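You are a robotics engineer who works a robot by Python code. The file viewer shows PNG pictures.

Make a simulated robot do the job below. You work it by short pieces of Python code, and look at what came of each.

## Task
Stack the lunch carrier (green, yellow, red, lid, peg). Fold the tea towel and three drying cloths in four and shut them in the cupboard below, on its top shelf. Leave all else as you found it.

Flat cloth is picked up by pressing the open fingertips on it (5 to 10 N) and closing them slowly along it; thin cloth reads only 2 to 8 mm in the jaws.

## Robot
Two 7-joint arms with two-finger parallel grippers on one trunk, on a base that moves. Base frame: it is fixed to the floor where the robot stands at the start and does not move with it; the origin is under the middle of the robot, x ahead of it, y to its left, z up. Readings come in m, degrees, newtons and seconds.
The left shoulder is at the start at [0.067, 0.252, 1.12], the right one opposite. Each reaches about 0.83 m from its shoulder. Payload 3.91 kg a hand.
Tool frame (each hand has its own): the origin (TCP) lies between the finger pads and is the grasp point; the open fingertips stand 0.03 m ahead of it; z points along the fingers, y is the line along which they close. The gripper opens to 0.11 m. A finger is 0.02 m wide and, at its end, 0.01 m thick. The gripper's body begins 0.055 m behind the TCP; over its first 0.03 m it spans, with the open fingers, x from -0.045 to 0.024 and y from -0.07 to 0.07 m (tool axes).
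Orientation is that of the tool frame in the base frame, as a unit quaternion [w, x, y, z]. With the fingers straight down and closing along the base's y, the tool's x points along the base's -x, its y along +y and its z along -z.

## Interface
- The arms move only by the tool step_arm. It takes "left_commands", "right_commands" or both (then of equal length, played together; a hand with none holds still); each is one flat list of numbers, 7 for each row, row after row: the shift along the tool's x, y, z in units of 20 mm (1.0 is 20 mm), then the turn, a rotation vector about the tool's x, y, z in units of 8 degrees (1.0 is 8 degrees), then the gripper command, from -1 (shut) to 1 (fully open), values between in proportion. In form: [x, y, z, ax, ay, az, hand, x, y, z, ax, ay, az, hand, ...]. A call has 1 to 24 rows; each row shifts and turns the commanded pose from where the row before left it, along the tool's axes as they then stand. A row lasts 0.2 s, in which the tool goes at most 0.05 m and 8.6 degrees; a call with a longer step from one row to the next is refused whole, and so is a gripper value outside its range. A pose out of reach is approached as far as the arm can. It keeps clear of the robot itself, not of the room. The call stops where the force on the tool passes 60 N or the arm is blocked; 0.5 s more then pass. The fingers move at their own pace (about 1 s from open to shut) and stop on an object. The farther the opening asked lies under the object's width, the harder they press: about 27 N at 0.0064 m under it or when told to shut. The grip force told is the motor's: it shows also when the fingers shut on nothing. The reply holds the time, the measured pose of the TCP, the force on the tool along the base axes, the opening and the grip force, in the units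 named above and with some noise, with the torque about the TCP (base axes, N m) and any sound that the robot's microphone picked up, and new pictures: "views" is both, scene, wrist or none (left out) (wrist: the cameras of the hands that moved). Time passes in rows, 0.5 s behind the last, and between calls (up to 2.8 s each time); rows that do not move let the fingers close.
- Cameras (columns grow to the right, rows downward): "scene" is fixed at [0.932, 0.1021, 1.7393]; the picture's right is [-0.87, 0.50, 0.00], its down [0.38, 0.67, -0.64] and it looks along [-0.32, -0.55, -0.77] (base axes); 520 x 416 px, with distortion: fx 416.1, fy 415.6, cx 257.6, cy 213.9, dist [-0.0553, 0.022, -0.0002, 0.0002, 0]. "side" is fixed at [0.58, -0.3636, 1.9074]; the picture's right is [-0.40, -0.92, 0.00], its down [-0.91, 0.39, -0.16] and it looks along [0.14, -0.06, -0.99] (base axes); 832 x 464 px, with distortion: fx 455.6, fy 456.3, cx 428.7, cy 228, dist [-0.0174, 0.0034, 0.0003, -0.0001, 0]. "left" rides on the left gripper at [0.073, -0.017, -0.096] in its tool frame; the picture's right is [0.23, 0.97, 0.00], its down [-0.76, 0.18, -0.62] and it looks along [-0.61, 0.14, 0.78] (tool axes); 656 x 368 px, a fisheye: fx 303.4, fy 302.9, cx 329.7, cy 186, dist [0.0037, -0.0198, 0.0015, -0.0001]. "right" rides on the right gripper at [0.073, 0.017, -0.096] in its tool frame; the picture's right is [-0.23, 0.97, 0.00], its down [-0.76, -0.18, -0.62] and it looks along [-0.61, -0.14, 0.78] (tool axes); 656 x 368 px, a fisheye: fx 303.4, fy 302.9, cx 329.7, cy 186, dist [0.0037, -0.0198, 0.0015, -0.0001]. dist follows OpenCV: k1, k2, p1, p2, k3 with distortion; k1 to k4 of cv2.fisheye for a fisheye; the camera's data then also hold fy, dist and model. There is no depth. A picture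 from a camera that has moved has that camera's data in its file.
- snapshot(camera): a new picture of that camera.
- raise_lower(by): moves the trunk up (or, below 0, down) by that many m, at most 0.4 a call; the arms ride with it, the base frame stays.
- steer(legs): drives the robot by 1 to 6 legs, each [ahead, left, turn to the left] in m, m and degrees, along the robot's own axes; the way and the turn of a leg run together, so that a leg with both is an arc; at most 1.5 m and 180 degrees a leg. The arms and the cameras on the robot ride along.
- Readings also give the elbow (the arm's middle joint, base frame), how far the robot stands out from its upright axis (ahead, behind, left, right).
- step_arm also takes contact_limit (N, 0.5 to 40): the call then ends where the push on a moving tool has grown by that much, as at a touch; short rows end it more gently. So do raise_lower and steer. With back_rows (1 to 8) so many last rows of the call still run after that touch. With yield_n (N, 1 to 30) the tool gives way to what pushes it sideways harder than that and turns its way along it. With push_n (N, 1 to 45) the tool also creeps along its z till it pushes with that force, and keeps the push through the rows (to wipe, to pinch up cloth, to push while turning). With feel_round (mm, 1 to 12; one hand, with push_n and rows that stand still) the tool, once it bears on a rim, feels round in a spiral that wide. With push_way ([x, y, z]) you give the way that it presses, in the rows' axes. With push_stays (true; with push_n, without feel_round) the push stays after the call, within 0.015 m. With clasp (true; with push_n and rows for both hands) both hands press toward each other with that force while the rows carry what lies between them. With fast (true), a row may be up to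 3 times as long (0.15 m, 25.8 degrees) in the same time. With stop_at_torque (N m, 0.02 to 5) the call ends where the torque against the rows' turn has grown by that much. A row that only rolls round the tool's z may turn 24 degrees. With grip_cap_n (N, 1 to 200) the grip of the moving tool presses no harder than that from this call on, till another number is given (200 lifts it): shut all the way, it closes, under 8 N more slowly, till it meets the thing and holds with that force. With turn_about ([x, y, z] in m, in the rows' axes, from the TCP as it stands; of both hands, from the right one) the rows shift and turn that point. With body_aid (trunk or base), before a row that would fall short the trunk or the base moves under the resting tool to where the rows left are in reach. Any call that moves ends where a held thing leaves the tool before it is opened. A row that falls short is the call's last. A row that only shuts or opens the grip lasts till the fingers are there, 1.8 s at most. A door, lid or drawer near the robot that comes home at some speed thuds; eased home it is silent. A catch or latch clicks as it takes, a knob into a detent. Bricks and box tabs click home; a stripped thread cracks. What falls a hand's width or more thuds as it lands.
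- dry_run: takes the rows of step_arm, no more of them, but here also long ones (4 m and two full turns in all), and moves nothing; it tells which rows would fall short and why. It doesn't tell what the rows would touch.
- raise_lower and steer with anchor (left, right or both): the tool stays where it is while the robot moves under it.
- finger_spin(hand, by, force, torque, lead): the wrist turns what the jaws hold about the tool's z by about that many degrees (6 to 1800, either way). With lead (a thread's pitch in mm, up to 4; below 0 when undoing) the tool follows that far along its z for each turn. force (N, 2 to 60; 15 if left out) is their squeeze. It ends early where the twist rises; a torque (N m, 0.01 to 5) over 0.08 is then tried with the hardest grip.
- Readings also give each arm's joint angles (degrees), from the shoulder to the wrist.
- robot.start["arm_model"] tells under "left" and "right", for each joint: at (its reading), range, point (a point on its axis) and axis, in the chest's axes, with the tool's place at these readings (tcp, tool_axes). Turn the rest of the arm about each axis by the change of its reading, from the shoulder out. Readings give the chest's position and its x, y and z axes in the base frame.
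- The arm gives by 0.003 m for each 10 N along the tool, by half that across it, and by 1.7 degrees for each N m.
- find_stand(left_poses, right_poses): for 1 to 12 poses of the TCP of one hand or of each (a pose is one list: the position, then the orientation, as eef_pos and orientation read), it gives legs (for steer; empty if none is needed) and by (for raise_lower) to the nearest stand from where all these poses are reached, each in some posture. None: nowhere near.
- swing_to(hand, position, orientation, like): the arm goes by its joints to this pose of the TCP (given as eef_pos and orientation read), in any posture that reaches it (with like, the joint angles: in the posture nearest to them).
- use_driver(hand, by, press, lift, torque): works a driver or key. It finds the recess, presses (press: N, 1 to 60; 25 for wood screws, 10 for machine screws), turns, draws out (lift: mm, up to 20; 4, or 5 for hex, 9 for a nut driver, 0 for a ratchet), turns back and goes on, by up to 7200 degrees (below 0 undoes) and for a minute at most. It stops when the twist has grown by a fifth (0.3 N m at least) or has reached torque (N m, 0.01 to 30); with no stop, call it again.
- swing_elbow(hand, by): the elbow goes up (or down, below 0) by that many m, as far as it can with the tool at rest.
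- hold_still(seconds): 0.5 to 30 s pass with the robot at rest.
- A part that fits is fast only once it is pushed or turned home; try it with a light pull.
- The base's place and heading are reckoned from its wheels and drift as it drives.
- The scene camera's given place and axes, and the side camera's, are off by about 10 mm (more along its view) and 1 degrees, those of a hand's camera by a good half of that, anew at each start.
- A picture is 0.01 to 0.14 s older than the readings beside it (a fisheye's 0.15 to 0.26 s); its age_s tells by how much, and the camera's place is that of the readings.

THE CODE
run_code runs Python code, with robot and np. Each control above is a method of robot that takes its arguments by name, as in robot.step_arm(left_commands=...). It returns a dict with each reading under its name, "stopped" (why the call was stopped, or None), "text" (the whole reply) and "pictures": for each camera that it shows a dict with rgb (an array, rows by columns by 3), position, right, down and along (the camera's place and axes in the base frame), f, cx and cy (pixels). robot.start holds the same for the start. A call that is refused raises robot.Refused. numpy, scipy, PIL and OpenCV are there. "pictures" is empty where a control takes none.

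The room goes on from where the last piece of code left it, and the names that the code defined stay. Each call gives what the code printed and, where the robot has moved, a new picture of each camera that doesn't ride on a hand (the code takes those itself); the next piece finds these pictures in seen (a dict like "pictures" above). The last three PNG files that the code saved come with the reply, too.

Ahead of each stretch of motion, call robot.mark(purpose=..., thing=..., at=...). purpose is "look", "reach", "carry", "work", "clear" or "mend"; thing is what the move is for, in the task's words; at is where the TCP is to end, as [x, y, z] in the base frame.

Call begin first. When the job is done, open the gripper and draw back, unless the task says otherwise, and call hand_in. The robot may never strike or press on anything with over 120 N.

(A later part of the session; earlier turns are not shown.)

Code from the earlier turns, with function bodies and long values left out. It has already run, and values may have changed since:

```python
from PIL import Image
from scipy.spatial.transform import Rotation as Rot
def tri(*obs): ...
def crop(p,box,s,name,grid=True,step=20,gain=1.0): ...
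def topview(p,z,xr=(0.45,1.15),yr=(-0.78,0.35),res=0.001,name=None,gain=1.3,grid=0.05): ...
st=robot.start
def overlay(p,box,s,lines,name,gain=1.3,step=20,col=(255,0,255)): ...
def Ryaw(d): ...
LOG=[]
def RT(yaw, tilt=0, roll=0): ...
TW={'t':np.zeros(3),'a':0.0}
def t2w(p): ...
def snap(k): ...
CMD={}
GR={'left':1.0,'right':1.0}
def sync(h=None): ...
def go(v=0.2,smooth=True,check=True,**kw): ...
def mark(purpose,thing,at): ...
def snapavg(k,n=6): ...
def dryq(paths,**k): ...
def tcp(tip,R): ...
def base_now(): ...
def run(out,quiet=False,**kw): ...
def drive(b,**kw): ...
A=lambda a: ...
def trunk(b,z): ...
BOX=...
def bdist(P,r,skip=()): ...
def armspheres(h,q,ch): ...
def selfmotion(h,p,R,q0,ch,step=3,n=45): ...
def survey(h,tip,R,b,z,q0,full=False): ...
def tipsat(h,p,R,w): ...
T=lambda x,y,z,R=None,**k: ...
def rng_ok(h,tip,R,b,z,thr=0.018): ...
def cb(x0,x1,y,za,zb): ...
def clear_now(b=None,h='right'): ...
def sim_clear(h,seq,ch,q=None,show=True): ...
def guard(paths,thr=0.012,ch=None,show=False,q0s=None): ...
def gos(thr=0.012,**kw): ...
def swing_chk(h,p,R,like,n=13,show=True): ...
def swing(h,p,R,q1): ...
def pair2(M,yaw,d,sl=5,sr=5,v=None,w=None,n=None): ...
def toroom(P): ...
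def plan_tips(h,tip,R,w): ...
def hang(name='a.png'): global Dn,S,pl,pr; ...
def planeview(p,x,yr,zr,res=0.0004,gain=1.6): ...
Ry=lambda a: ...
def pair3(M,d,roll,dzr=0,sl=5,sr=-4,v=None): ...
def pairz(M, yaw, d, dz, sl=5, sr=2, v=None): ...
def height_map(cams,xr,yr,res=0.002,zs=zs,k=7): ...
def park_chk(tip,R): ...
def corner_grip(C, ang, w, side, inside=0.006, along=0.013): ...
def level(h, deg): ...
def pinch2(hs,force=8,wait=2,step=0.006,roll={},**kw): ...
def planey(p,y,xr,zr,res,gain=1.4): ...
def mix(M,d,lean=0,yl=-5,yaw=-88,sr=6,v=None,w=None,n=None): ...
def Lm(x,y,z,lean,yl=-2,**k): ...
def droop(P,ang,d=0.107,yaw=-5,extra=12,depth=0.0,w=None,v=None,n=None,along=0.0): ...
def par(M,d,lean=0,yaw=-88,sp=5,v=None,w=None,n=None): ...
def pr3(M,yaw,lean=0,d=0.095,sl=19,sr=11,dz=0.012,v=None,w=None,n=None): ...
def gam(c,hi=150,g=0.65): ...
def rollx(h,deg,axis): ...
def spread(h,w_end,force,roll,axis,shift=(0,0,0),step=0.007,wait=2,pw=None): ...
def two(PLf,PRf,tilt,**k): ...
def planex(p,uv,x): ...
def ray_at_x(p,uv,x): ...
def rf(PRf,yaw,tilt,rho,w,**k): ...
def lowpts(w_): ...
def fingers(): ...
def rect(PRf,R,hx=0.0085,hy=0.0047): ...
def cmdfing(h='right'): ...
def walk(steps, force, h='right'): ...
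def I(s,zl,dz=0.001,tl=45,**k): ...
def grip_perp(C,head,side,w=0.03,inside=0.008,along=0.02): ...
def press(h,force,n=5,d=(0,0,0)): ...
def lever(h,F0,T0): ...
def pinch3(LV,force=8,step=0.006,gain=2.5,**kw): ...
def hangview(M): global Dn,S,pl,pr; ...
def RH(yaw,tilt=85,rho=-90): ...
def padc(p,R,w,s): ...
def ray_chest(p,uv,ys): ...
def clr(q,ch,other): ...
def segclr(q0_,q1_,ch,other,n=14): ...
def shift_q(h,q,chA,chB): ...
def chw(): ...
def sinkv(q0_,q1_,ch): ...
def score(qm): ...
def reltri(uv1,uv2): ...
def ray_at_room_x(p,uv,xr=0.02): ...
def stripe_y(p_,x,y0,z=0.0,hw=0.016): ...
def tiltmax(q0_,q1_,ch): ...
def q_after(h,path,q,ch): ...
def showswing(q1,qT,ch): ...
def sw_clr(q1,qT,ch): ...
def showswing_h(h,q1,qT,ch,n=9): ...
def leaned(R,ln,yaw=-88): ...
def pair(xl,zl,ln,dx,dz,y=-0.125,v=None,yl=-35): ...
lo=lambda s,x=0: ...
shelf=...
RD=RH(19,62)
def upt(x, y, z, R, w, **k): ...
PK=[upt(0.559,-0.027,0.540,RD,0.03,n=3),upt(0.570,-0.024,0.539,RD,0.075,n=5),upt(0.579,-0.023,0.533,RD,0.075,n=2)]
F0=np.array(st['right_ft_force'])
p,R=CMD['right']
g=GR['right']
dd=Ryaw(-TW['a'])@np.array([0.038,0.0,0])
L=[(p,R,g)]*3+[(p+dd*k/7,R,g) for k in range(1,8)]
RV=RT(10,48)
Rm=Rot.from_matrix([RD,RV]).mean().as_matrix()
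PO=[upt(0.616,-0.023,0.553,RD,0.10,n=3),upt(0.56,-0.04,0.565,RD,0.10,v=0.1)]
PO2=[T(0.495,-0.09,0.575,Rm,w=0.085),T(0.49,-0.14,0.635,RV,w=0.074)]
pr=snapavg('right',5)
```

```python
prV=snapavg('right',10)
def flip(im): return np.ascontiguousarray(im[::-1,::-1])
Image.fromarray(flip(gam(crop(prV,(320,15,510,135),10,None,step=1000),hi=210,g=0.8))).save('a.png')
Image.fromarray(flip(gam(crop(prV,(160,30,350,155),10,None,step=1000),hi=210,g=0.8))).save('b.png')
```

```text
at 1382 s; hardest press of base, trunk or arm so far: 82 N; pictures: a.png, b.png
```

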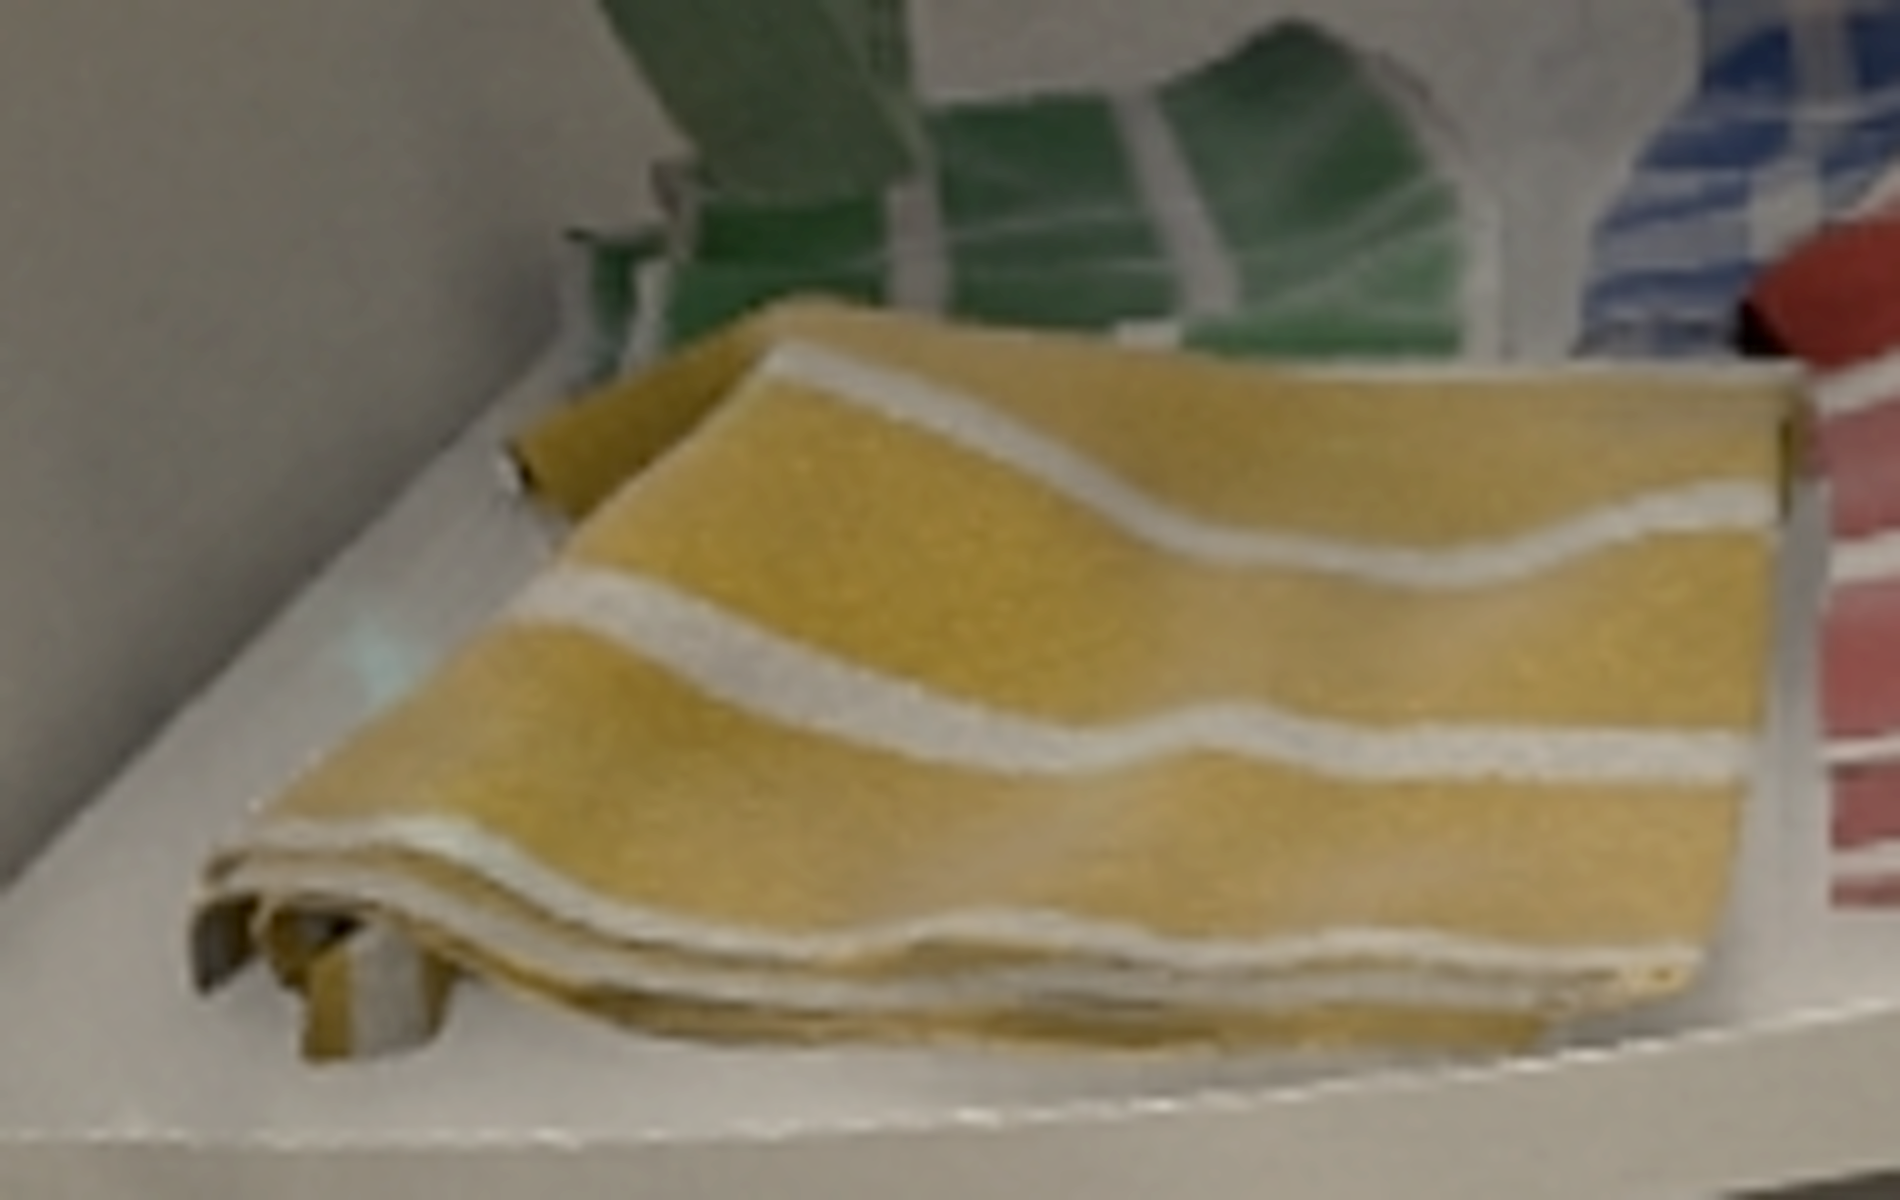

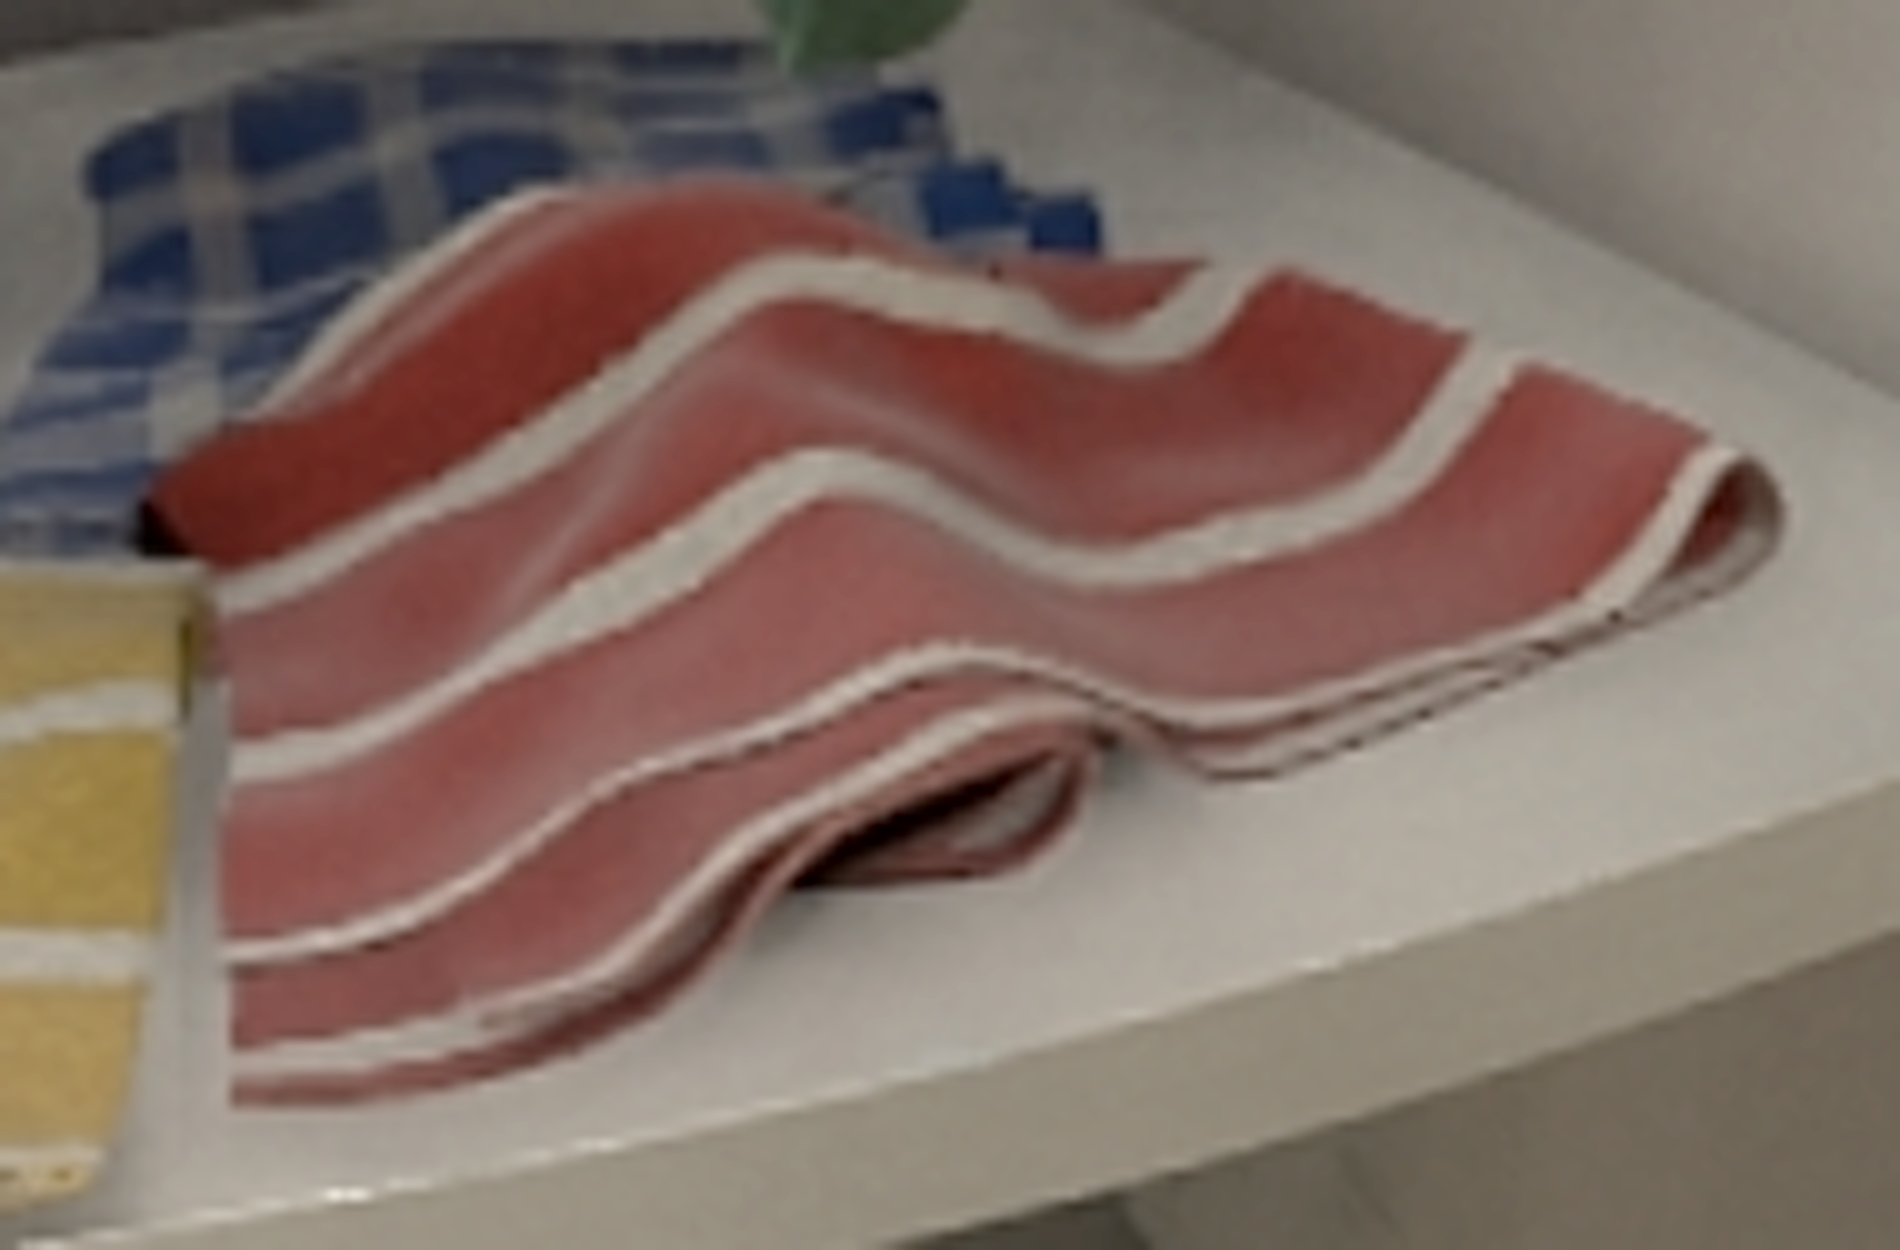

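```python
for yaw,tl in((10,42),(10,36),(14,36),(8,32)):
    RG=RT(yaw,tl); print('yaw',yaw,'tilt',tl)
    P_=[T(0.60,-0.07,0.595,RG,w=0.06),T(0.674,-0.047,0.565,RG),T(0.674,-0.047,0.53,RG),T(0.57,-0.047,0.53,RG),T(0.674,-0.047,0.53,RG),T(0.66,-0.06,0.58,RG),T(0.69,-0.21,0.59,RG),T(0.69,-0.21,0.53,RG),T(0.58,-0.21,0.53,RG)]
    print(guard({'right':P_},None,ch=chw(),show=(tl==36 and yaw==10))); print(dryq({'right':P_}))
    print('cam',(P_[2]['p']+RG@[0.073,0.017,-0.096]).round(3))
print(BOX)
```

```text
yaw 10 tilt 42
(np.float64(-0.052306957431883544), 'right6counter7')
every row is in reach
cam [ 0.535 -0.054  0.575]
yaw 10 tilt 36
   right 0 [ 0.583 -0.073  0.619] min 0.039 counter10 [ 59 -15 -28  70 -18 -67  31] elbow [ 0.23 -0.28  0.76] err 0.000
   right 1 [ 0.657 -0.05   0.589] min 0.026 counter8 [ 81 -21 -24  27 -17 -46  38] elbow [ 0.31 -0.24  0.84] err 0.000
   right 2 [ 0.657 -0.05   0.554] min 0.020 counter7 [ 91 -14 -90  21  34 -38  60] elbow [ 0.34 -0.26  0.86] err 0.012
   right 3 [ 0.553 -0.05   0.554] min 0.043 counter7 [ 88  -1 -96  60  21 -59  83] elbow [ 0.35 -0.33  0.83] err 0.000
   right 4 [ 0.657 -0.05   0.554] min 0.035 counter7 [ 91 -22 -95   6  43 -32  55] elbow [ 0.31 -0.22  0.87] err 0.012
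   right 5 [ 0.643 -0.063  0.604] min 0.000 counter7 [ 95 -22 -90   6  46 -37  48] elbow [ 0.33 -0.22  0.89] err 0.027
   right 6 [ 0.673 -0.213  0.614] min -0.069 counter8 [ 108  -22 -147    6  164  -34   18] elbow [ 0.35 -0.23  0.93] err 0.254
   right 7 [ 0.673 -0.213  0.554] min -0.037 counter7 [ 103  -22 -147    6  164  -25   18] elbow [ 0.34 -0.23  0.9 ] err 0.260
   right 8 [ 0.563 -0.213  0.554] min -0.006 counter7 [  94  -22 -147    6  153  -31   41] elbow [ 0.32 -0.23  0.86] err 0.215
(np.float64(-0.06915889802520152), 'right6counter8')
right hand would fall short: row 8, 13 (row 8: the arm is stretched; short by 0.012 m and 0.0 degrees; another posture of the arm reaches the last pose)
cam [ 0.54  -0.053  0.589]
yaw 14 tilt 36
(np.float64(-0.036661362110735014), 'right6rwall8')
right hand would fall short: row 8 (row 8: the arm would meet the robot's body; short by 0.017 m and 0.0 degrees; another posture of the arm reaches the last pose)
cam [ 0.541 -0.063  0.589]
yaw 8 tilt 32
(np.float64(-0.026442464911935026), 'right6rwall8')
right hand would fall short: row 7, 8, 13 (row 7: the arm would meet the robot's body; short by 0.013 m and 0.0 degrees; another posture of the arm reaches the last pose)
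cam [ 0.544 -0.048  0.598]
{'counter': ((-0.017, -0.7, 0.872), (0.6, 1.2, 0.908)), 'rwall': ((0.02, -0.245, 0), (0.6, -0.2, 0.872)), 'lwall': ((0.02, 0.204, 0), (0.6, 1.0, 0.872)), 'shelf': ((0.06, -0.2, 0.5), (0.6, 0.2, 0.513)), 'door': ((-0.425, 0.212, 0.1), (0.02, 0.262, 0.868)), 'tleg': ((0.01, -0.31, 0), (0.07, -0.25, 0.872)), 'wall': ((-1, -1, 0), (1, -0.615, 2)), 'frame': ((-0.1, -1, 0), (-0.04, -0.595, 2)), 'carrier': ((np.float64(0.1771848142551845), np.float64(-0.4555848380879393), 0.9), (np.float64(0.3071848142551845), np.float64(-0.3255848380879393), 1.103)), 'peg': ((np.float64(0.2321848142551845), np.float64(-0.4905848380879393), 1.06), (np.float64(0.2721848142551845), np.float64(-0.29058483808793933), 1.1))}
at 1382 s; hardest press of base, trunk or arm so far: 82 N; pictures: scene, side
```

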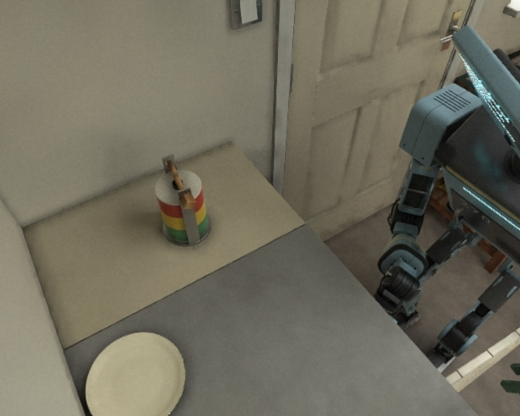

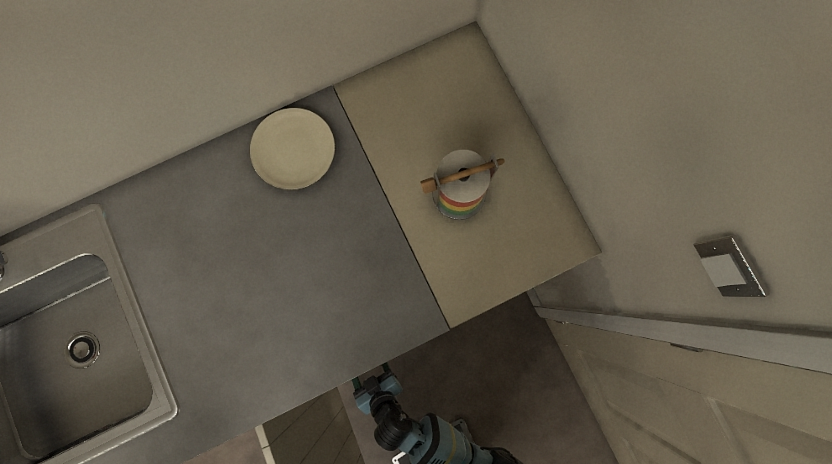

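```python
seen_=set()
for i,l in enumerate(LOG):
    if 'chest position' in l and l['chest position'][2]<1.07 and 'right_eef_pos' in l and l['right_eef_pos'][0]>0.6 and l['right_eef_pos'][2]<0.62:
        k=tuple(np.round(np.array(l['right_eef_pos'])/0.03).astype(int))+tuple(np.round(np.array(l['robot x, y, heading'][:2])/0.01).astype(int))
        if k not in seen_:
            seen_.add(k); print(i,round(l['clock']),np.round(l['robot x, y, heading'],3),np.round(l['chest position'],3),np.round(l['right_joint angles']),l['right_elbow'],np.round(t2w(np.array(l['right_eef_pos'])),3),'L',np.round(l['left_joint angles']),'leant' in l['text'])
print(st['robot x, y, heading'],st['left_joint angles'])
```

```text
88 235 [ 0.024 -0.142  2.   ] [ 0.092 -0.138  1.004] [ 83.  -8. -35.  36.  -6. -46.  41.] [0.3742, -0.3148, 0.785] [ 0.767 -0.195  0.567] L [154.  62. -81. 108. -62. 103. 172.] True
92 246 [ 0.024 -0.142  2.   ] [ 0.09  -0.137  1.033] [ 59. -10. -22.  64. -20. -53.  32.] [0.275, -0.3141, 0.737] [ 0.682 -0.198  0.565] L [148.  61. -76. 107. -63. 105. 173.] False
93 249 [ 0.024 -0.142  2.   ] [ 0.09  -0.136  1.033] [ 72. -12. -19.  40. -20. -42.  35.] [0.3349, -0.3022, 0.7831] [ 0.737 -0.2    0.559] L [148.  61. -76. 107. -63. 105. 173.] False
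173 497 [ 0.099 -0.152  6.8  ] [ 0.164 -0.147  1.044] [ 72. -15. -42.  39. -18. -43.  51.] [0.409, -0.2619, 0.8] [ 0.756 -0.047  0.572] L [ 102.   58.  -30.  114.  109. -105.  -19.] False
216 636 [-0.053 -0.148  6.8  ] [ 0.008 -0.141  1.046] [ 73.  13. -56.  68.   2. -57.  58.] [0.278, -0.4121, 0.7879] [ 0.626 -0.206  0.6  ] L [ 104.   57.  -33.  112.  109. -106.  -21.] False
217 637 [-0.053 -0.148  6.8  ] [ 0.008 -0.141  1.046] [ 72.   9. -56.  60.  -1. -51.  60.] [0.2741, -0.3921, 0.783] [ 0.627 -0.2    0.567] L [ 104.   57.  -33.  112.  109. -106.  -21.] False
220 650 [-0.053 -0.148  6.8  ] [ 0.008 -0.141  1.046] [ 78.  -3. -56.  52.   1. -58.  56.] [0.2909, -0.3171, 0.8121] [ 0.626 -0.102  0.614] L [ 104.   57.  -33.  112.  109. -106.  -21.] False
221 652 [ 0.006 -0.146  6.7  ] [ 0.069 -0.137  1.045] [ 71.   3. -58.  72.  -2. -68.  60.] [0.325, -0.3501, 0.7779] [ 0.625 -0.102  0.614] L [ 104.   57.  -33.  112.  109. -106.  -21.] False
222 654 [ 0.006 -0.146  6.7  ] [ 0.069 -0.137  1.046] [ 72.  -3. -58.  53.  -6. -53.  62.] [0.325, -0.319, 0.7831] [ 0.646 -0.097  0.558] L [ 104.   57.  -33.  112.  109. -106.  -21.] False
223 657 [ 0.006 -0.146  6.7  ] [ 0.068 -0.137  1.046] [ 76.  -5. -56.  42.  -3. -46.  59.] [0.3421, -0.306, 0.8031] [ 0.685 -0.114  0.558] L [ 104.   57.  -33.  112.  109. -106.  -21.] False
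224 659 [ 0.006 -0.146  6.7  ] [ 0.069 -0.137  1.046] [ 69.   3. -56.  73.  -5. -68.  58.] [0.318, -0.3521, 0.771] [ 0.625 -0.106  0.617] L [ 104.   57.  -33.  112.  109. -106.  -21.] False
225 662 [ 0.006 -0.146  6.7  ] [ 0.069 -0.137  1.045] [ 65.  10. -53.  71.  -9. -62.  66.] [0.3029, -0.395, 0.7592] [ 0.64  -0.2    0.563] L [ 104.   57.  -33.  112.  109. -106.  -21.] False
298 930 [-0.053 -0.147  5.9  ] [ 0.011 -0.141  1.044] [ 78.   6. -62.  63.   1. -57.  62.] [0.295, -0.375, 0.8029] [ 0.632 -0.151  0.618] L [ 104.   54.  -33.  111.  107. -107.  -20.] False
303 946 [-0.053 -0.147  5.9  ] [ 0.01  -0.141  1.044] [ 80.   2. -59.  43.   7. -42.  53.] [0.301, -0.35, 0.8119] [ 0.661 -0.179  0.564] L [ 104.   54.  -33.  111.  107. -107.  -20.] False
305 949 [-0.053 -0.147  5.9  ] [ 0.009 -0.14   1.044] [ 79.   4. -58.  43.   8. -39.  52.] [0.299, -0.361, 0.808] [ 0.664 -0.193  0.559] L [ 104.   54.  -33.  111.  107. -107.  -20.] False
321 984 [-0.053 -0.147  5.9  ] [ 0.01  -0.141  1.044] [ 64.   2. -44.  62. -17. -56.  57.] [0.2369, -0.3619, 0.7549] [ 0.605 -0.198  0.56 ] L [ 104.   54.  -33.  111.  107. -107.  -20.] False
[-0.0267, -0.141, 7.0] [101.9, 50.0, -29.1, 109.3, 103.8, -110.0, -20.7]
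at 1382 s; hardest press of base, trunk or arm so far: 82 N; pictures: none, as the robot has not moved
```

```python
qn=np.array(st['right_joint angles']); b0=base_now()
for bx in (-0.023,0.02,0.04):
    ch=trunk((bx,-0.153,6.8),1.044)
    if bx<-0.02: ch=chw()
    print('=== base',bx, 'left',bdist(*armspheres('left',np.array(st['left_joint angles']),ch)))
    for yaw,tl in((10,43),(16,45)):
        RG=RT(yaw,tl)
        P_=[T(0.60,-0.07,0.595,RG,w=0.06),T(0.674,-0.047,0.565,RG),T(0.674,-0.047,0.53,RG),T(0.57,-0.047,0.53,RG)]
        print('yellow',yaw,tl); guard({'right':P_},None,ch=ch,show=True)
    RG=RT(8,43)
    P_=[T(0.60,-0.20,0.61,RG,w=0.06),T(0.69,-0.21,0.59,RG),T(0.69,-0.21,0.53,RG),T(0.58,-0.21,0.53,RG)]
    print('red'); guard({'right':P_},None,ch=ch,show=True)
```

```text
=== base -0.023 left (np.float64(0.07992355490433023), 'door0')
yellow 10 43
   right 0 [ 0.58  -0.074  0.617] min 0.060 counter10 [ 55 -13 -31  73 -23 -61  35] elbow [ 0.22 -0.29  0.74] err 0.000
   right 1 [ 0.654 -0.051  0.587] min 0.049 lwall13 [ 74 -19 -27  35 -24 -43  43] elbow [ 0.29 -0.25  0.81] err 0.000
   right 2 [ 0.654 -0.051  0.552] min 0.043 shelf12 [ 85 -23 -32   7 -28 -28  59] elbow [ 0.32 -0.23  0.86] err 0.003
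   right 3 [ 0.55  -0.051  0.552] min 0.015 shelf14 [ 81 -23 -82   7   9 -29  74] elbow [ 0.28 -0.22  0.84] err 0.069
yellow 16 45
   right 0 [ 0.58  -0.076  0.616] min 0.065 counter10 [ 55 -10 -32  76 -17 -57  29] elbow [ 0.22 -0.31  0.74] err 0.000
   right 1 [ 0.654 -0.053  0.586] min 0.058 lwall13 [ 72 -16 -29  41 -18 -41  35] elbow [ 0.29 -0.27  0.8 ] err 0.000
   right 2 [ 0.654 -0.053  0.551] min 0.036 shelf12 [ 77 -19 -29  23 -24 -30  44] elbow [ 0.3  -0.25  0.82] err 0.000
   right 3 [ 0.55  -0.053  0.551] min 0.055 lwall13 [ 52 -13 -33  65 -26 -47  37] elbow [ 0.2  -0.3   0.74] err 0.000
red
   right 0 [ 0.58  -0.203  0.632] min 0.047 counter10 [ 48   1 -24  93 -11 -66  26] elbow [ 0.19 -0.38  0.72] err 0.000
   right 1 [ 0.67  -0.213  0.612] min 0.026 rwall8 [ 62   0 -22  69  -6 -55  24] elbow [ 0.27 -0.37  0.75] err 0.000
   right 2 [ 0.67  -0.213  0.552] min 0.027 rwall8 [ 63  -1 -22  56  -9 -43  27] elbow [ 0.27 -0.36  0.76] err 0.000
   right 3 [ 0.56  -0.213  0.552] min 0.040 rwall14 [ 43   1 -24  85 -14 -53  29] elbow [ 0.17 -0.39  0.71] err 0.000
=== base 0.02 left (np.float64(0.07481441537317707), 'door0')
yellow 10 43
   right 0 [ 0.58  -0.074  0.617] min 0.060 counter10 [ 48 -12 -33  83 -25 -64  34] elbow [ 0.22 -0.3   0.73] err 0.000
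   right 1 [ 0.654 -0.051  0.587] min 0.049 lwall13 [ 63 -16 -29  54 -24 -51  39] elbow [ 0.29 -0.27  0.77] err 0.000
   right 2 [ 0.654 -0.051  0.552] min 0.040 shelf12 [ 65 -17 -29  44 -27 -44  45] elbow [ 0.3  -0.26  0.78] err 0.000
   right 3 [ 0.55  -0.051  0.552] min 0.047 lwall13 [ 45 -14 -35  72 -32 -55  43] elbow [ 0.2  -0.29  0.73] err 0.000
yellow 16 45
   right 0 [ 0.58  -0.076  0.616] min 0.064 counter10 [ 48  -8 -34  85 -20 -61  30] elbow [ 0.22 -0.32  0.72] err 0.000
   right 1 [ 0.654 -0.053  0.586] min 0.058 lwall13 [ 62 -13 -31  58 -19 -48  33] elbow [ 0.29 -0.28  0.76] err 0.000
   right 2 [ 0.654 -0.053  0.551] min 0.036 shelf12 [ 63 -14 -31  48 -22 -41  37] elbow [ 0.29 -0.28  0.77] err 0.000
   right 3 [ 0.55  -0.053  0.551] min 0.055 lwall13 [ 45 -11 -36  74 -28 -51  37] elbow [ 0.2  -0.3   0.72] err 0.000
red
   right 0 [ 0.58  -0.203  0.632] min 0.047 counter10 [ 42   2 -26 102 -13 -69  26] elbow [ 0.2  -0.39  0.71] err 0.000
   right 1 [ 0.67  -0.213  0.612] min 0.024 rwall8 [ 55   2 -23  81  -7 -59  24] elbow [ 0.27 -0.38  0.73] err 0.000
   right 2 [ 0.67  -0.213  0.552] min 0.025 rwall8 [ 55   1 -23  69 -10 -48  27] elbow [ 0.27 -0.37  0.73] err 0.000
   right 3 [ 0.56  -0.213  0.552] min 0.040 rwall14 [ 36   3 -25  93 -16 -55  30] elbow [ 0.17 -0.39  0.7 ] err 0.000
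=== base 0.04 left (np.float64(0.07481196439214935), 'door0')
yellow 10 43
   right 0 [ 0.58  -0.074  0.617] min 0.057 counter10 [ 45 -11 -34  86 -26 -66  35] elbow [ 0.23 -0.3   0.72] err 0.000
   right 1 [ 0.654 -0.051  0.587] min 0.049 lwall13 [ 59 -15 -30  60 -25 -54  39] elbow [ 0.29 -0.27  0.76] err 0.000
   right 2 [ 0.654 -0.051  0.552] min 0.040 shelf12 [ 61 -16 -30  51 -28 -47  44] elbow [ 0.3  -0.27  0.76] err 0.000
   right 3 [ 0.55  -0.051  0.552] min 0.047 lwall13 [ 42 -14 -36  75 -34 -56  43] elbow [ 0.21 -0.29  0.72] err 0.000
yellow 16 45
   right 0 [ 0.58  -0.076  0.616] min 0.061 counter10 [ 45  -8 -35  89 -21 -62  30] elbow [ 0.23 -0.32  0.72] err 0.000
   right 1 [ 0.654 -0.053  0.586] min 0.058 lwall13 [ 58 -12 -32  63 -20 -50  33] elbow [ 0.29 -0.29  0.75] err 0.000
   right 2 [ 0.654 -0.053  0.551] min 0.036 shelf12 [ 59 -13 -32  55 -22 -44  37] elbow [ 0.3  -0.29  0.75] err 0.000
   right 3 [ 0.55  -0.053  0.551] min 0.055 lwall13 [ 42 -10 -37  78 -29 -52  38] elbow [ 0.2  -0.31  0.71] err 0.000
red
   right 0 [ 0.58  -0.203  0.632] min 0.047 counter10 [ 39   3 -27 105 -14 -69  27] elbow [ 0.2  -0.39  0.7 ] err 0.000
   right 1 [ 0.67  -0.213  0.612] min 0.022 rwall8 [ 51   2 -23  85  -8 -61  25] elbow [ 0.27 -0.38  0.72] err 0.000
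   right 2 [ 0.67  -0.213  0.552] min 0.023 rwall8 [ 51   1 -23  74 -11 -50  28] elbow [ 0.27 -0.38  0.72] err 0.000
   right 3 [ 0.56  -0.213  0.552] min 0.040 rwall14 [ 33   3 -26  96 -18 -55  31] elbow [ 0.17 -0.4   0.7 ] err 0.000
at 1382 s; hardest press of base, trunk or arm so far: 82 N; pictures: none, as the robot has not moved
```

```python
RG=RT(12,43)
mark('mend','yellow drying cloth (hems curled under)',tcp((0.672,-0.045,0.53),RG))
b0=base_now()
r=drive((b0[0]+0.045*np.cos(np.radians(b0[2])),b0[1]+0.045*np.sin(np.radians(b0[2])),b0[2]))
assert 'leant' not in r['text'] and not r['stopped']
P_=[T(0.60,-0.075,0.605,RG,w=0.06),T(0.665,-0.047,0.575,RG)]
print(guard({'right':P_},0.02,ch=chw())); r=go(right=P_,v=0.15); assert not r['stopped']
prY=snapavg('right',6)
Image.fromarray(flip(gam(crop(prY,(60,0,656,240),3,None,step=1000),hi=210,g=0.8))).save('a.png')
topview(prY,0.532,(0.54,0.80),(-0.20,0.09),0.0003,'b.png',gain=1.4);
```

```text
stopped None base [ 0.0199 -0.1544  7.3303]
  > hardest press of base, trunk or arm so far: 82 N
  > stops so far: 2
(np.float64(0.04985488523723737), 'right0counter10')
right pos [ 0.6444 -0.0518  0.5974] z [ 0.67  0.14 -0.73] y [-0.21  0.98  0.  ] w 0.0599 gf 0.1 F [-1.7, -1.9, -2.7] T [0.24, -0.41, 0.16] q [ 61 -13 -34  62 -20 -55  39] elbow [0.2859, -0.2659, 0.759]
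  > right joints allow a turn about the tool's z of: [10.0, -290.0]
  > hardest press of base, trunk or arm so far: 82 N
  > stops so far: 2
at 1385 s; hardest press of base, trunk or arm so far: 82 N; pictures: scene, side, a.png, b.png
```

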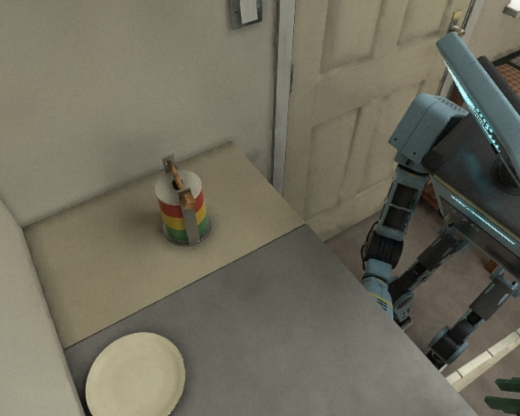

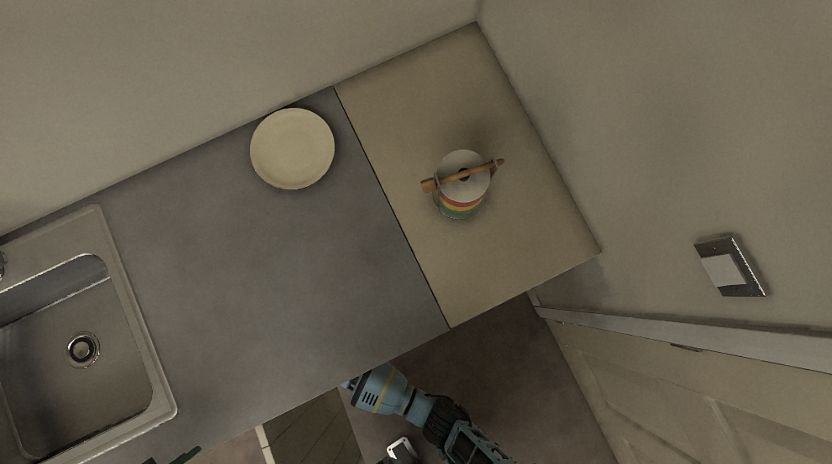

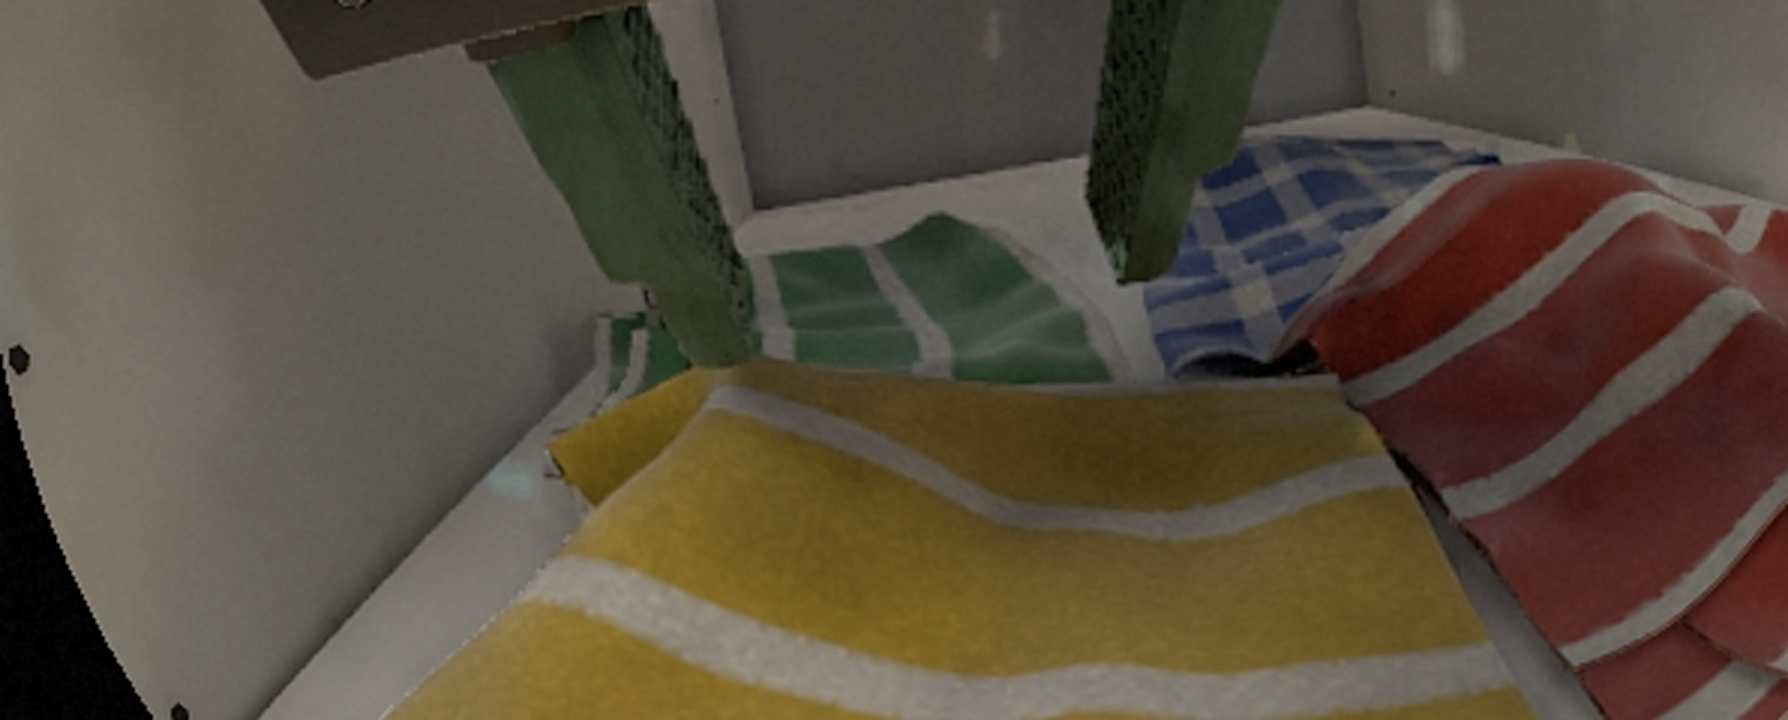

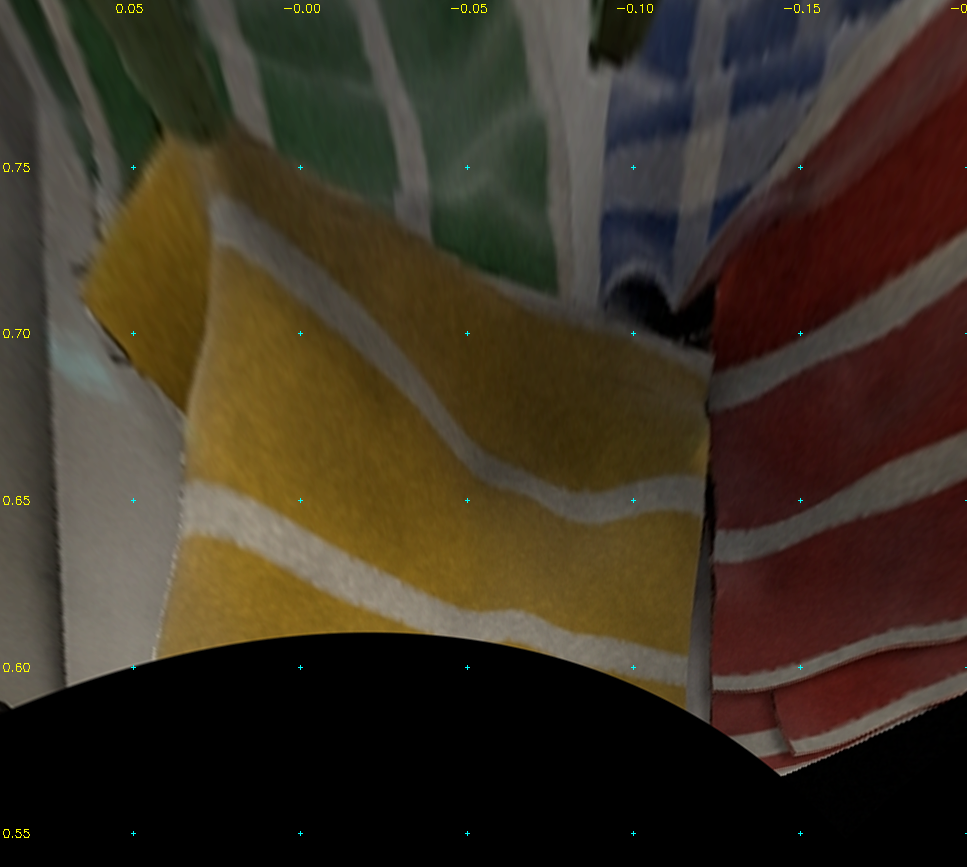

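```python
fV=lambda X,Y,b=(510,135),s=10:np.array([b[0]-X/s-.5,b[1]-Y/s-.5]); fY=lambda X,Y:np.array([656-X/3-.5,240-Y/3-.5])
for nm,a,b in(('s2 left',(780,360),(712,400)),('farL',(505,455),(548,445)),('farR',(1800,375),(1338,380)),('s1 left',(530,590),(540,580)),('s2 right',(1775,505),(1395,472)),('s1 right',(1750,755),(1505,665)),('green peak',(1290,20),(937,212))):
    X,e=tri((prV,fV(*a)),(prY,fY(*b))); print(nm,X.round(3),e)
for nm,a,b in(('red s2 left',(220,595),(1350,390)),('red s1 left',(232,762),(1455,502)),('red selv left',(232,950),(1572,655)),('red s2 peak',(790,275),(1640,200)),('red s1 peak',(830,470),(1740,295)),('red farL',(150,495),(1312,330))):
    X,e=tri((prV,fV(*a,b=(350,155))),(prY,fY(*b))); print(nm,X.round(3),e)
```

```text
s2 left [0.695 0.007 0.548] [0.0021, 0.0021]
farL [0.664 0.032 0.552] [0.0017, 0.0017]
farR [ 0.696 -0.125  0.529] [0.0, 0.0]
s1 left [0.611 0.003 0.555] [0.0019, 0.0019]
s2 right [ 0.656 -0.123  0.529] [0.0007, 0.0007]
s1 right [ 0.606 -0.121  0.524] [0.0008, 0.0008]
green peak [ 0.9   -0.023  0.538] [0.0009, 0.0009]
red s2 left [ 0.694 -0.127  0.527] [0.0001, 0.0001]
red s1 left [ 0.644 -0.129  0.527] [0.0002, 0.0002]
red selv left [ 0.601 -0.129  0.526] [0.0008, 0.0008]
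red s2 peak [ 0.687 -0.201  0.558] [0.0002, 0.0002]
red s1 peak [ 0.647 -0.197  0.548] [0.0002, 0.0002]
red farL [ 0.699 -0.121  0.54 ] [0.0006, 0.0006]
at 1385 s; hardest press of base, trunk or arm so far: 82 N; pictures: none, as the robot has not moved
```

```python
r=go(right=[T(0.677,-0.052,0.555,RG,w=0.06),T(0.677,-0.052,0.541,RG,v=0.06)],v=0.08); assert not r['stopped']
vert=lambda R:list(map(float,R.T@[0,0,-1.]))
F0=np.array(st['right_ft_force']); T0=np.array(st['right_torque'])
p,R=CMD['right']; g=GR['right']
r=run({'right':[(p,R,g)]*6},push_n=4,push_way=vert(R))
lv=lever('right',F0,T0)
pa=snap('right')
Image.fromarray(flip(gam(crop(pa,(60,0,656,240),3,None,step=1000),hi=210,g=0.8))).save('a.png')
```

```text
right pos [ 0.6571 -0.0566  0.5641] z [ 0.67  0.14 -0.73] y [-0.21  0.98 -0.  ] w 0.0599 gf 0.1 F [-1.7, -1.7, -0.9] T [0.33, -0.43, 0.17] q [ 64 -14 -33  51 -21 -48  41] elbow [0.298, -0.261, 0.7691]
  > right joints allow a turn about the tool's z of: [20.0, -280.0]
  > hardest press of base, trunk or arm so far: 82 N
  > stops so far: 2
right pos [ 0.6574 -0.0561  0.558 ] z [ 0.67  0.14 -0.73] y [-0.21  0.98  0.  ] w 0.0599 gf 0.2 F [-1.6, -1.9, 2.7] T [0.44, -0.48, 0.15] q [ 64 -14 -33  49 -22 -46  42] elbow [0.2989, -0.259, 0.7709]
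  > left_mean force: [0.71, -1.21, -0.22]
  > right_mean force: [-1.54, -1.88, 0.63]
  > right joints allow a turn about the tool's z of: [20.0, -280.0]
  > hardest press of base, trunk or arm so far: 82 N
  > stops so far: 2
right dF [ 0.1 -0.2  3.6] dT [ 0.11 -0.05 -0.02] lever along +y 0.0286 of 0.0350 tip z 0.5362
at 1388 s; hardest press of base, trunk or arm so far: 82 N; pictures: scene, side, a.png
```

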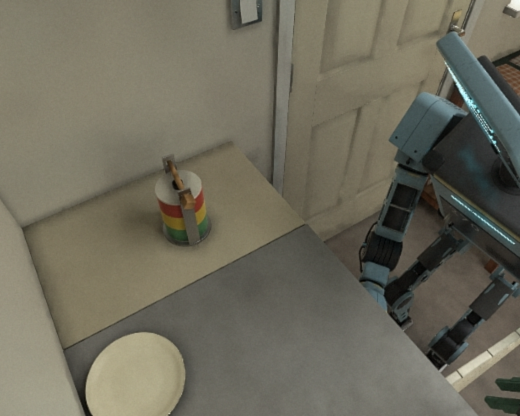

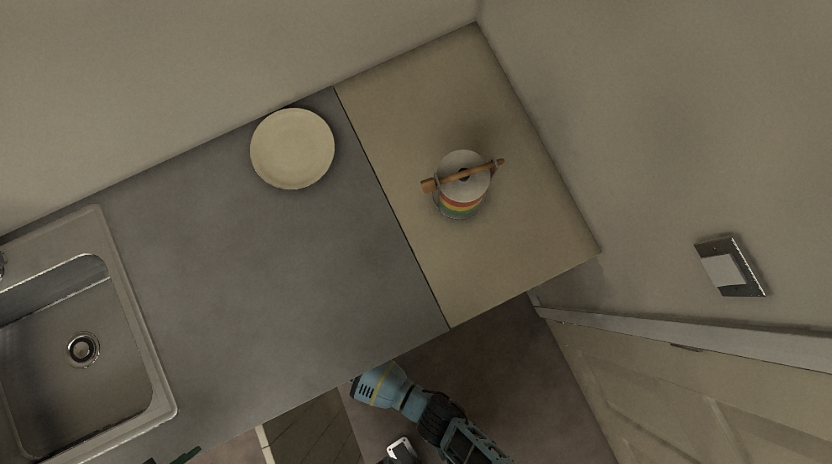

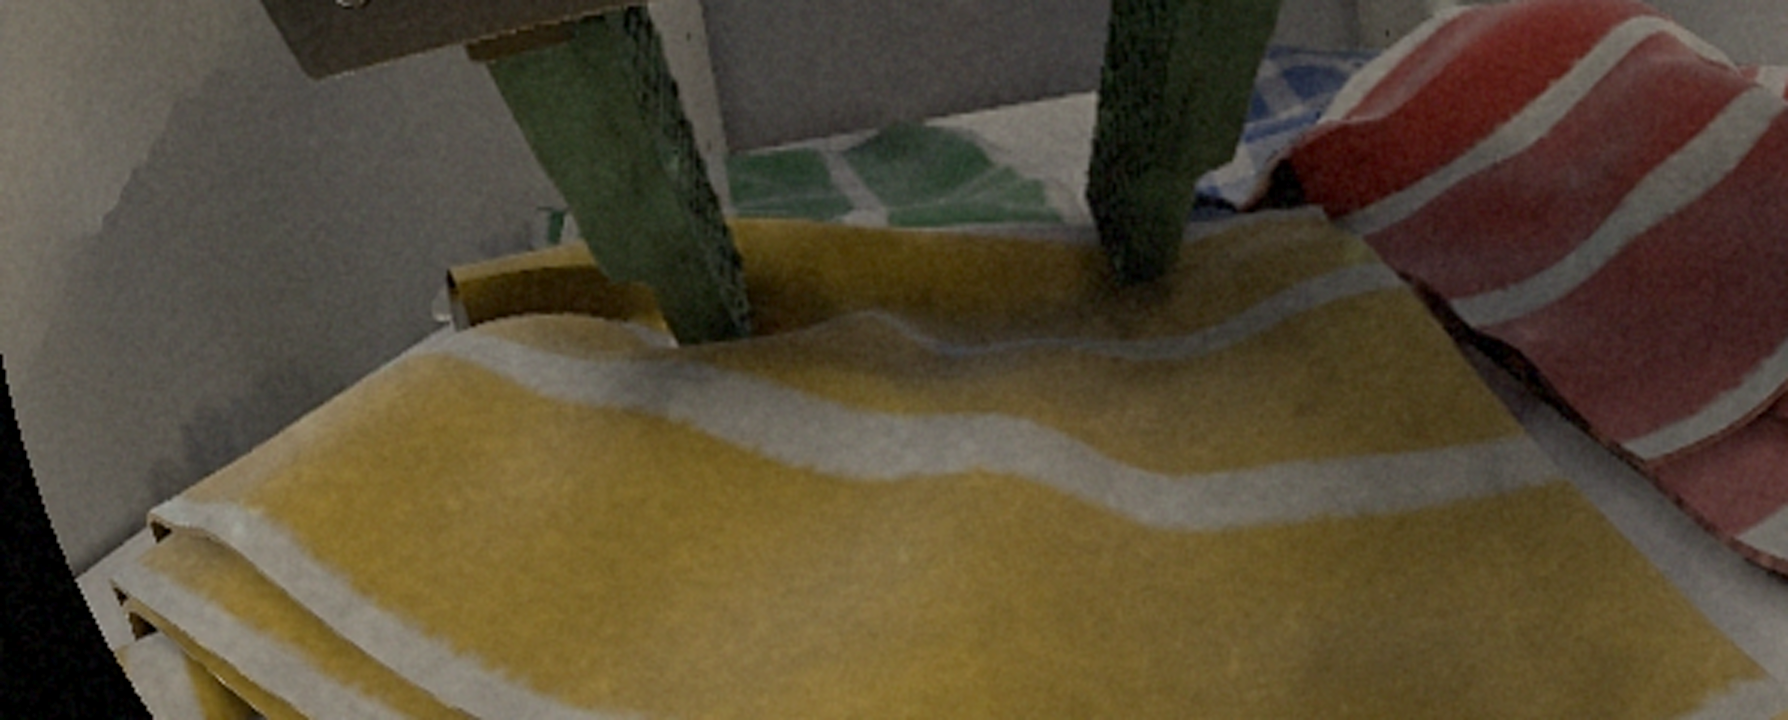

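```python
mark('mend','yellow drying cloth (hems curled under)',tcp((0.582,-0.054,0.535),RG))
p,R,g=rollx('right',0.9,lv[1]); dd=Ryaw(-TW['a'])@np.array([-0.095,-0.003,0])
L=[(*CMD['right'],g)]+[(p,R,g)]*3+[(p+dd*k/10,R,g) for k in range(1,11)]
r=run({'right':L},push_n=6,push_way=vert(R),push_stays=True)
lv=lever('right',F0,T0)
pa=snapavg('right',4)
Image.fromarray(flip(gam(crop(pa,(60,0,656,240),3,None,step=1000),hi=210,g=0.8))).save('a.png')
```

```text
right pos [ 0.5636 -0.0586  0.5565] z [ 0.67  0.15 -0.72] y [-0.2   0.98  0.02] w 0.0598 gf 0.1 F [0.2, -2.6, 6.1] T [0.38, -0.57, 0.12] q [ 47 -11 -36  74 -28 -54  42] elbow [0.2149, -0.2858, 0.7242]
  > right joints allow a turn about the tool's z of: [10.0, -300.0]
  > hardest press of base, trunk or arm so far: 82 N
  > stops so far: 2
right dF [ 1.9 -0.9  7. ] dT [ 0.05 -0.14 -0.05] lever along +y 0.0076 of 0.0349 tip z 0.5348
at 1392 s; hardest press of base, trunk or arm so far: 82 N; pictures: scene, side, a.png
```

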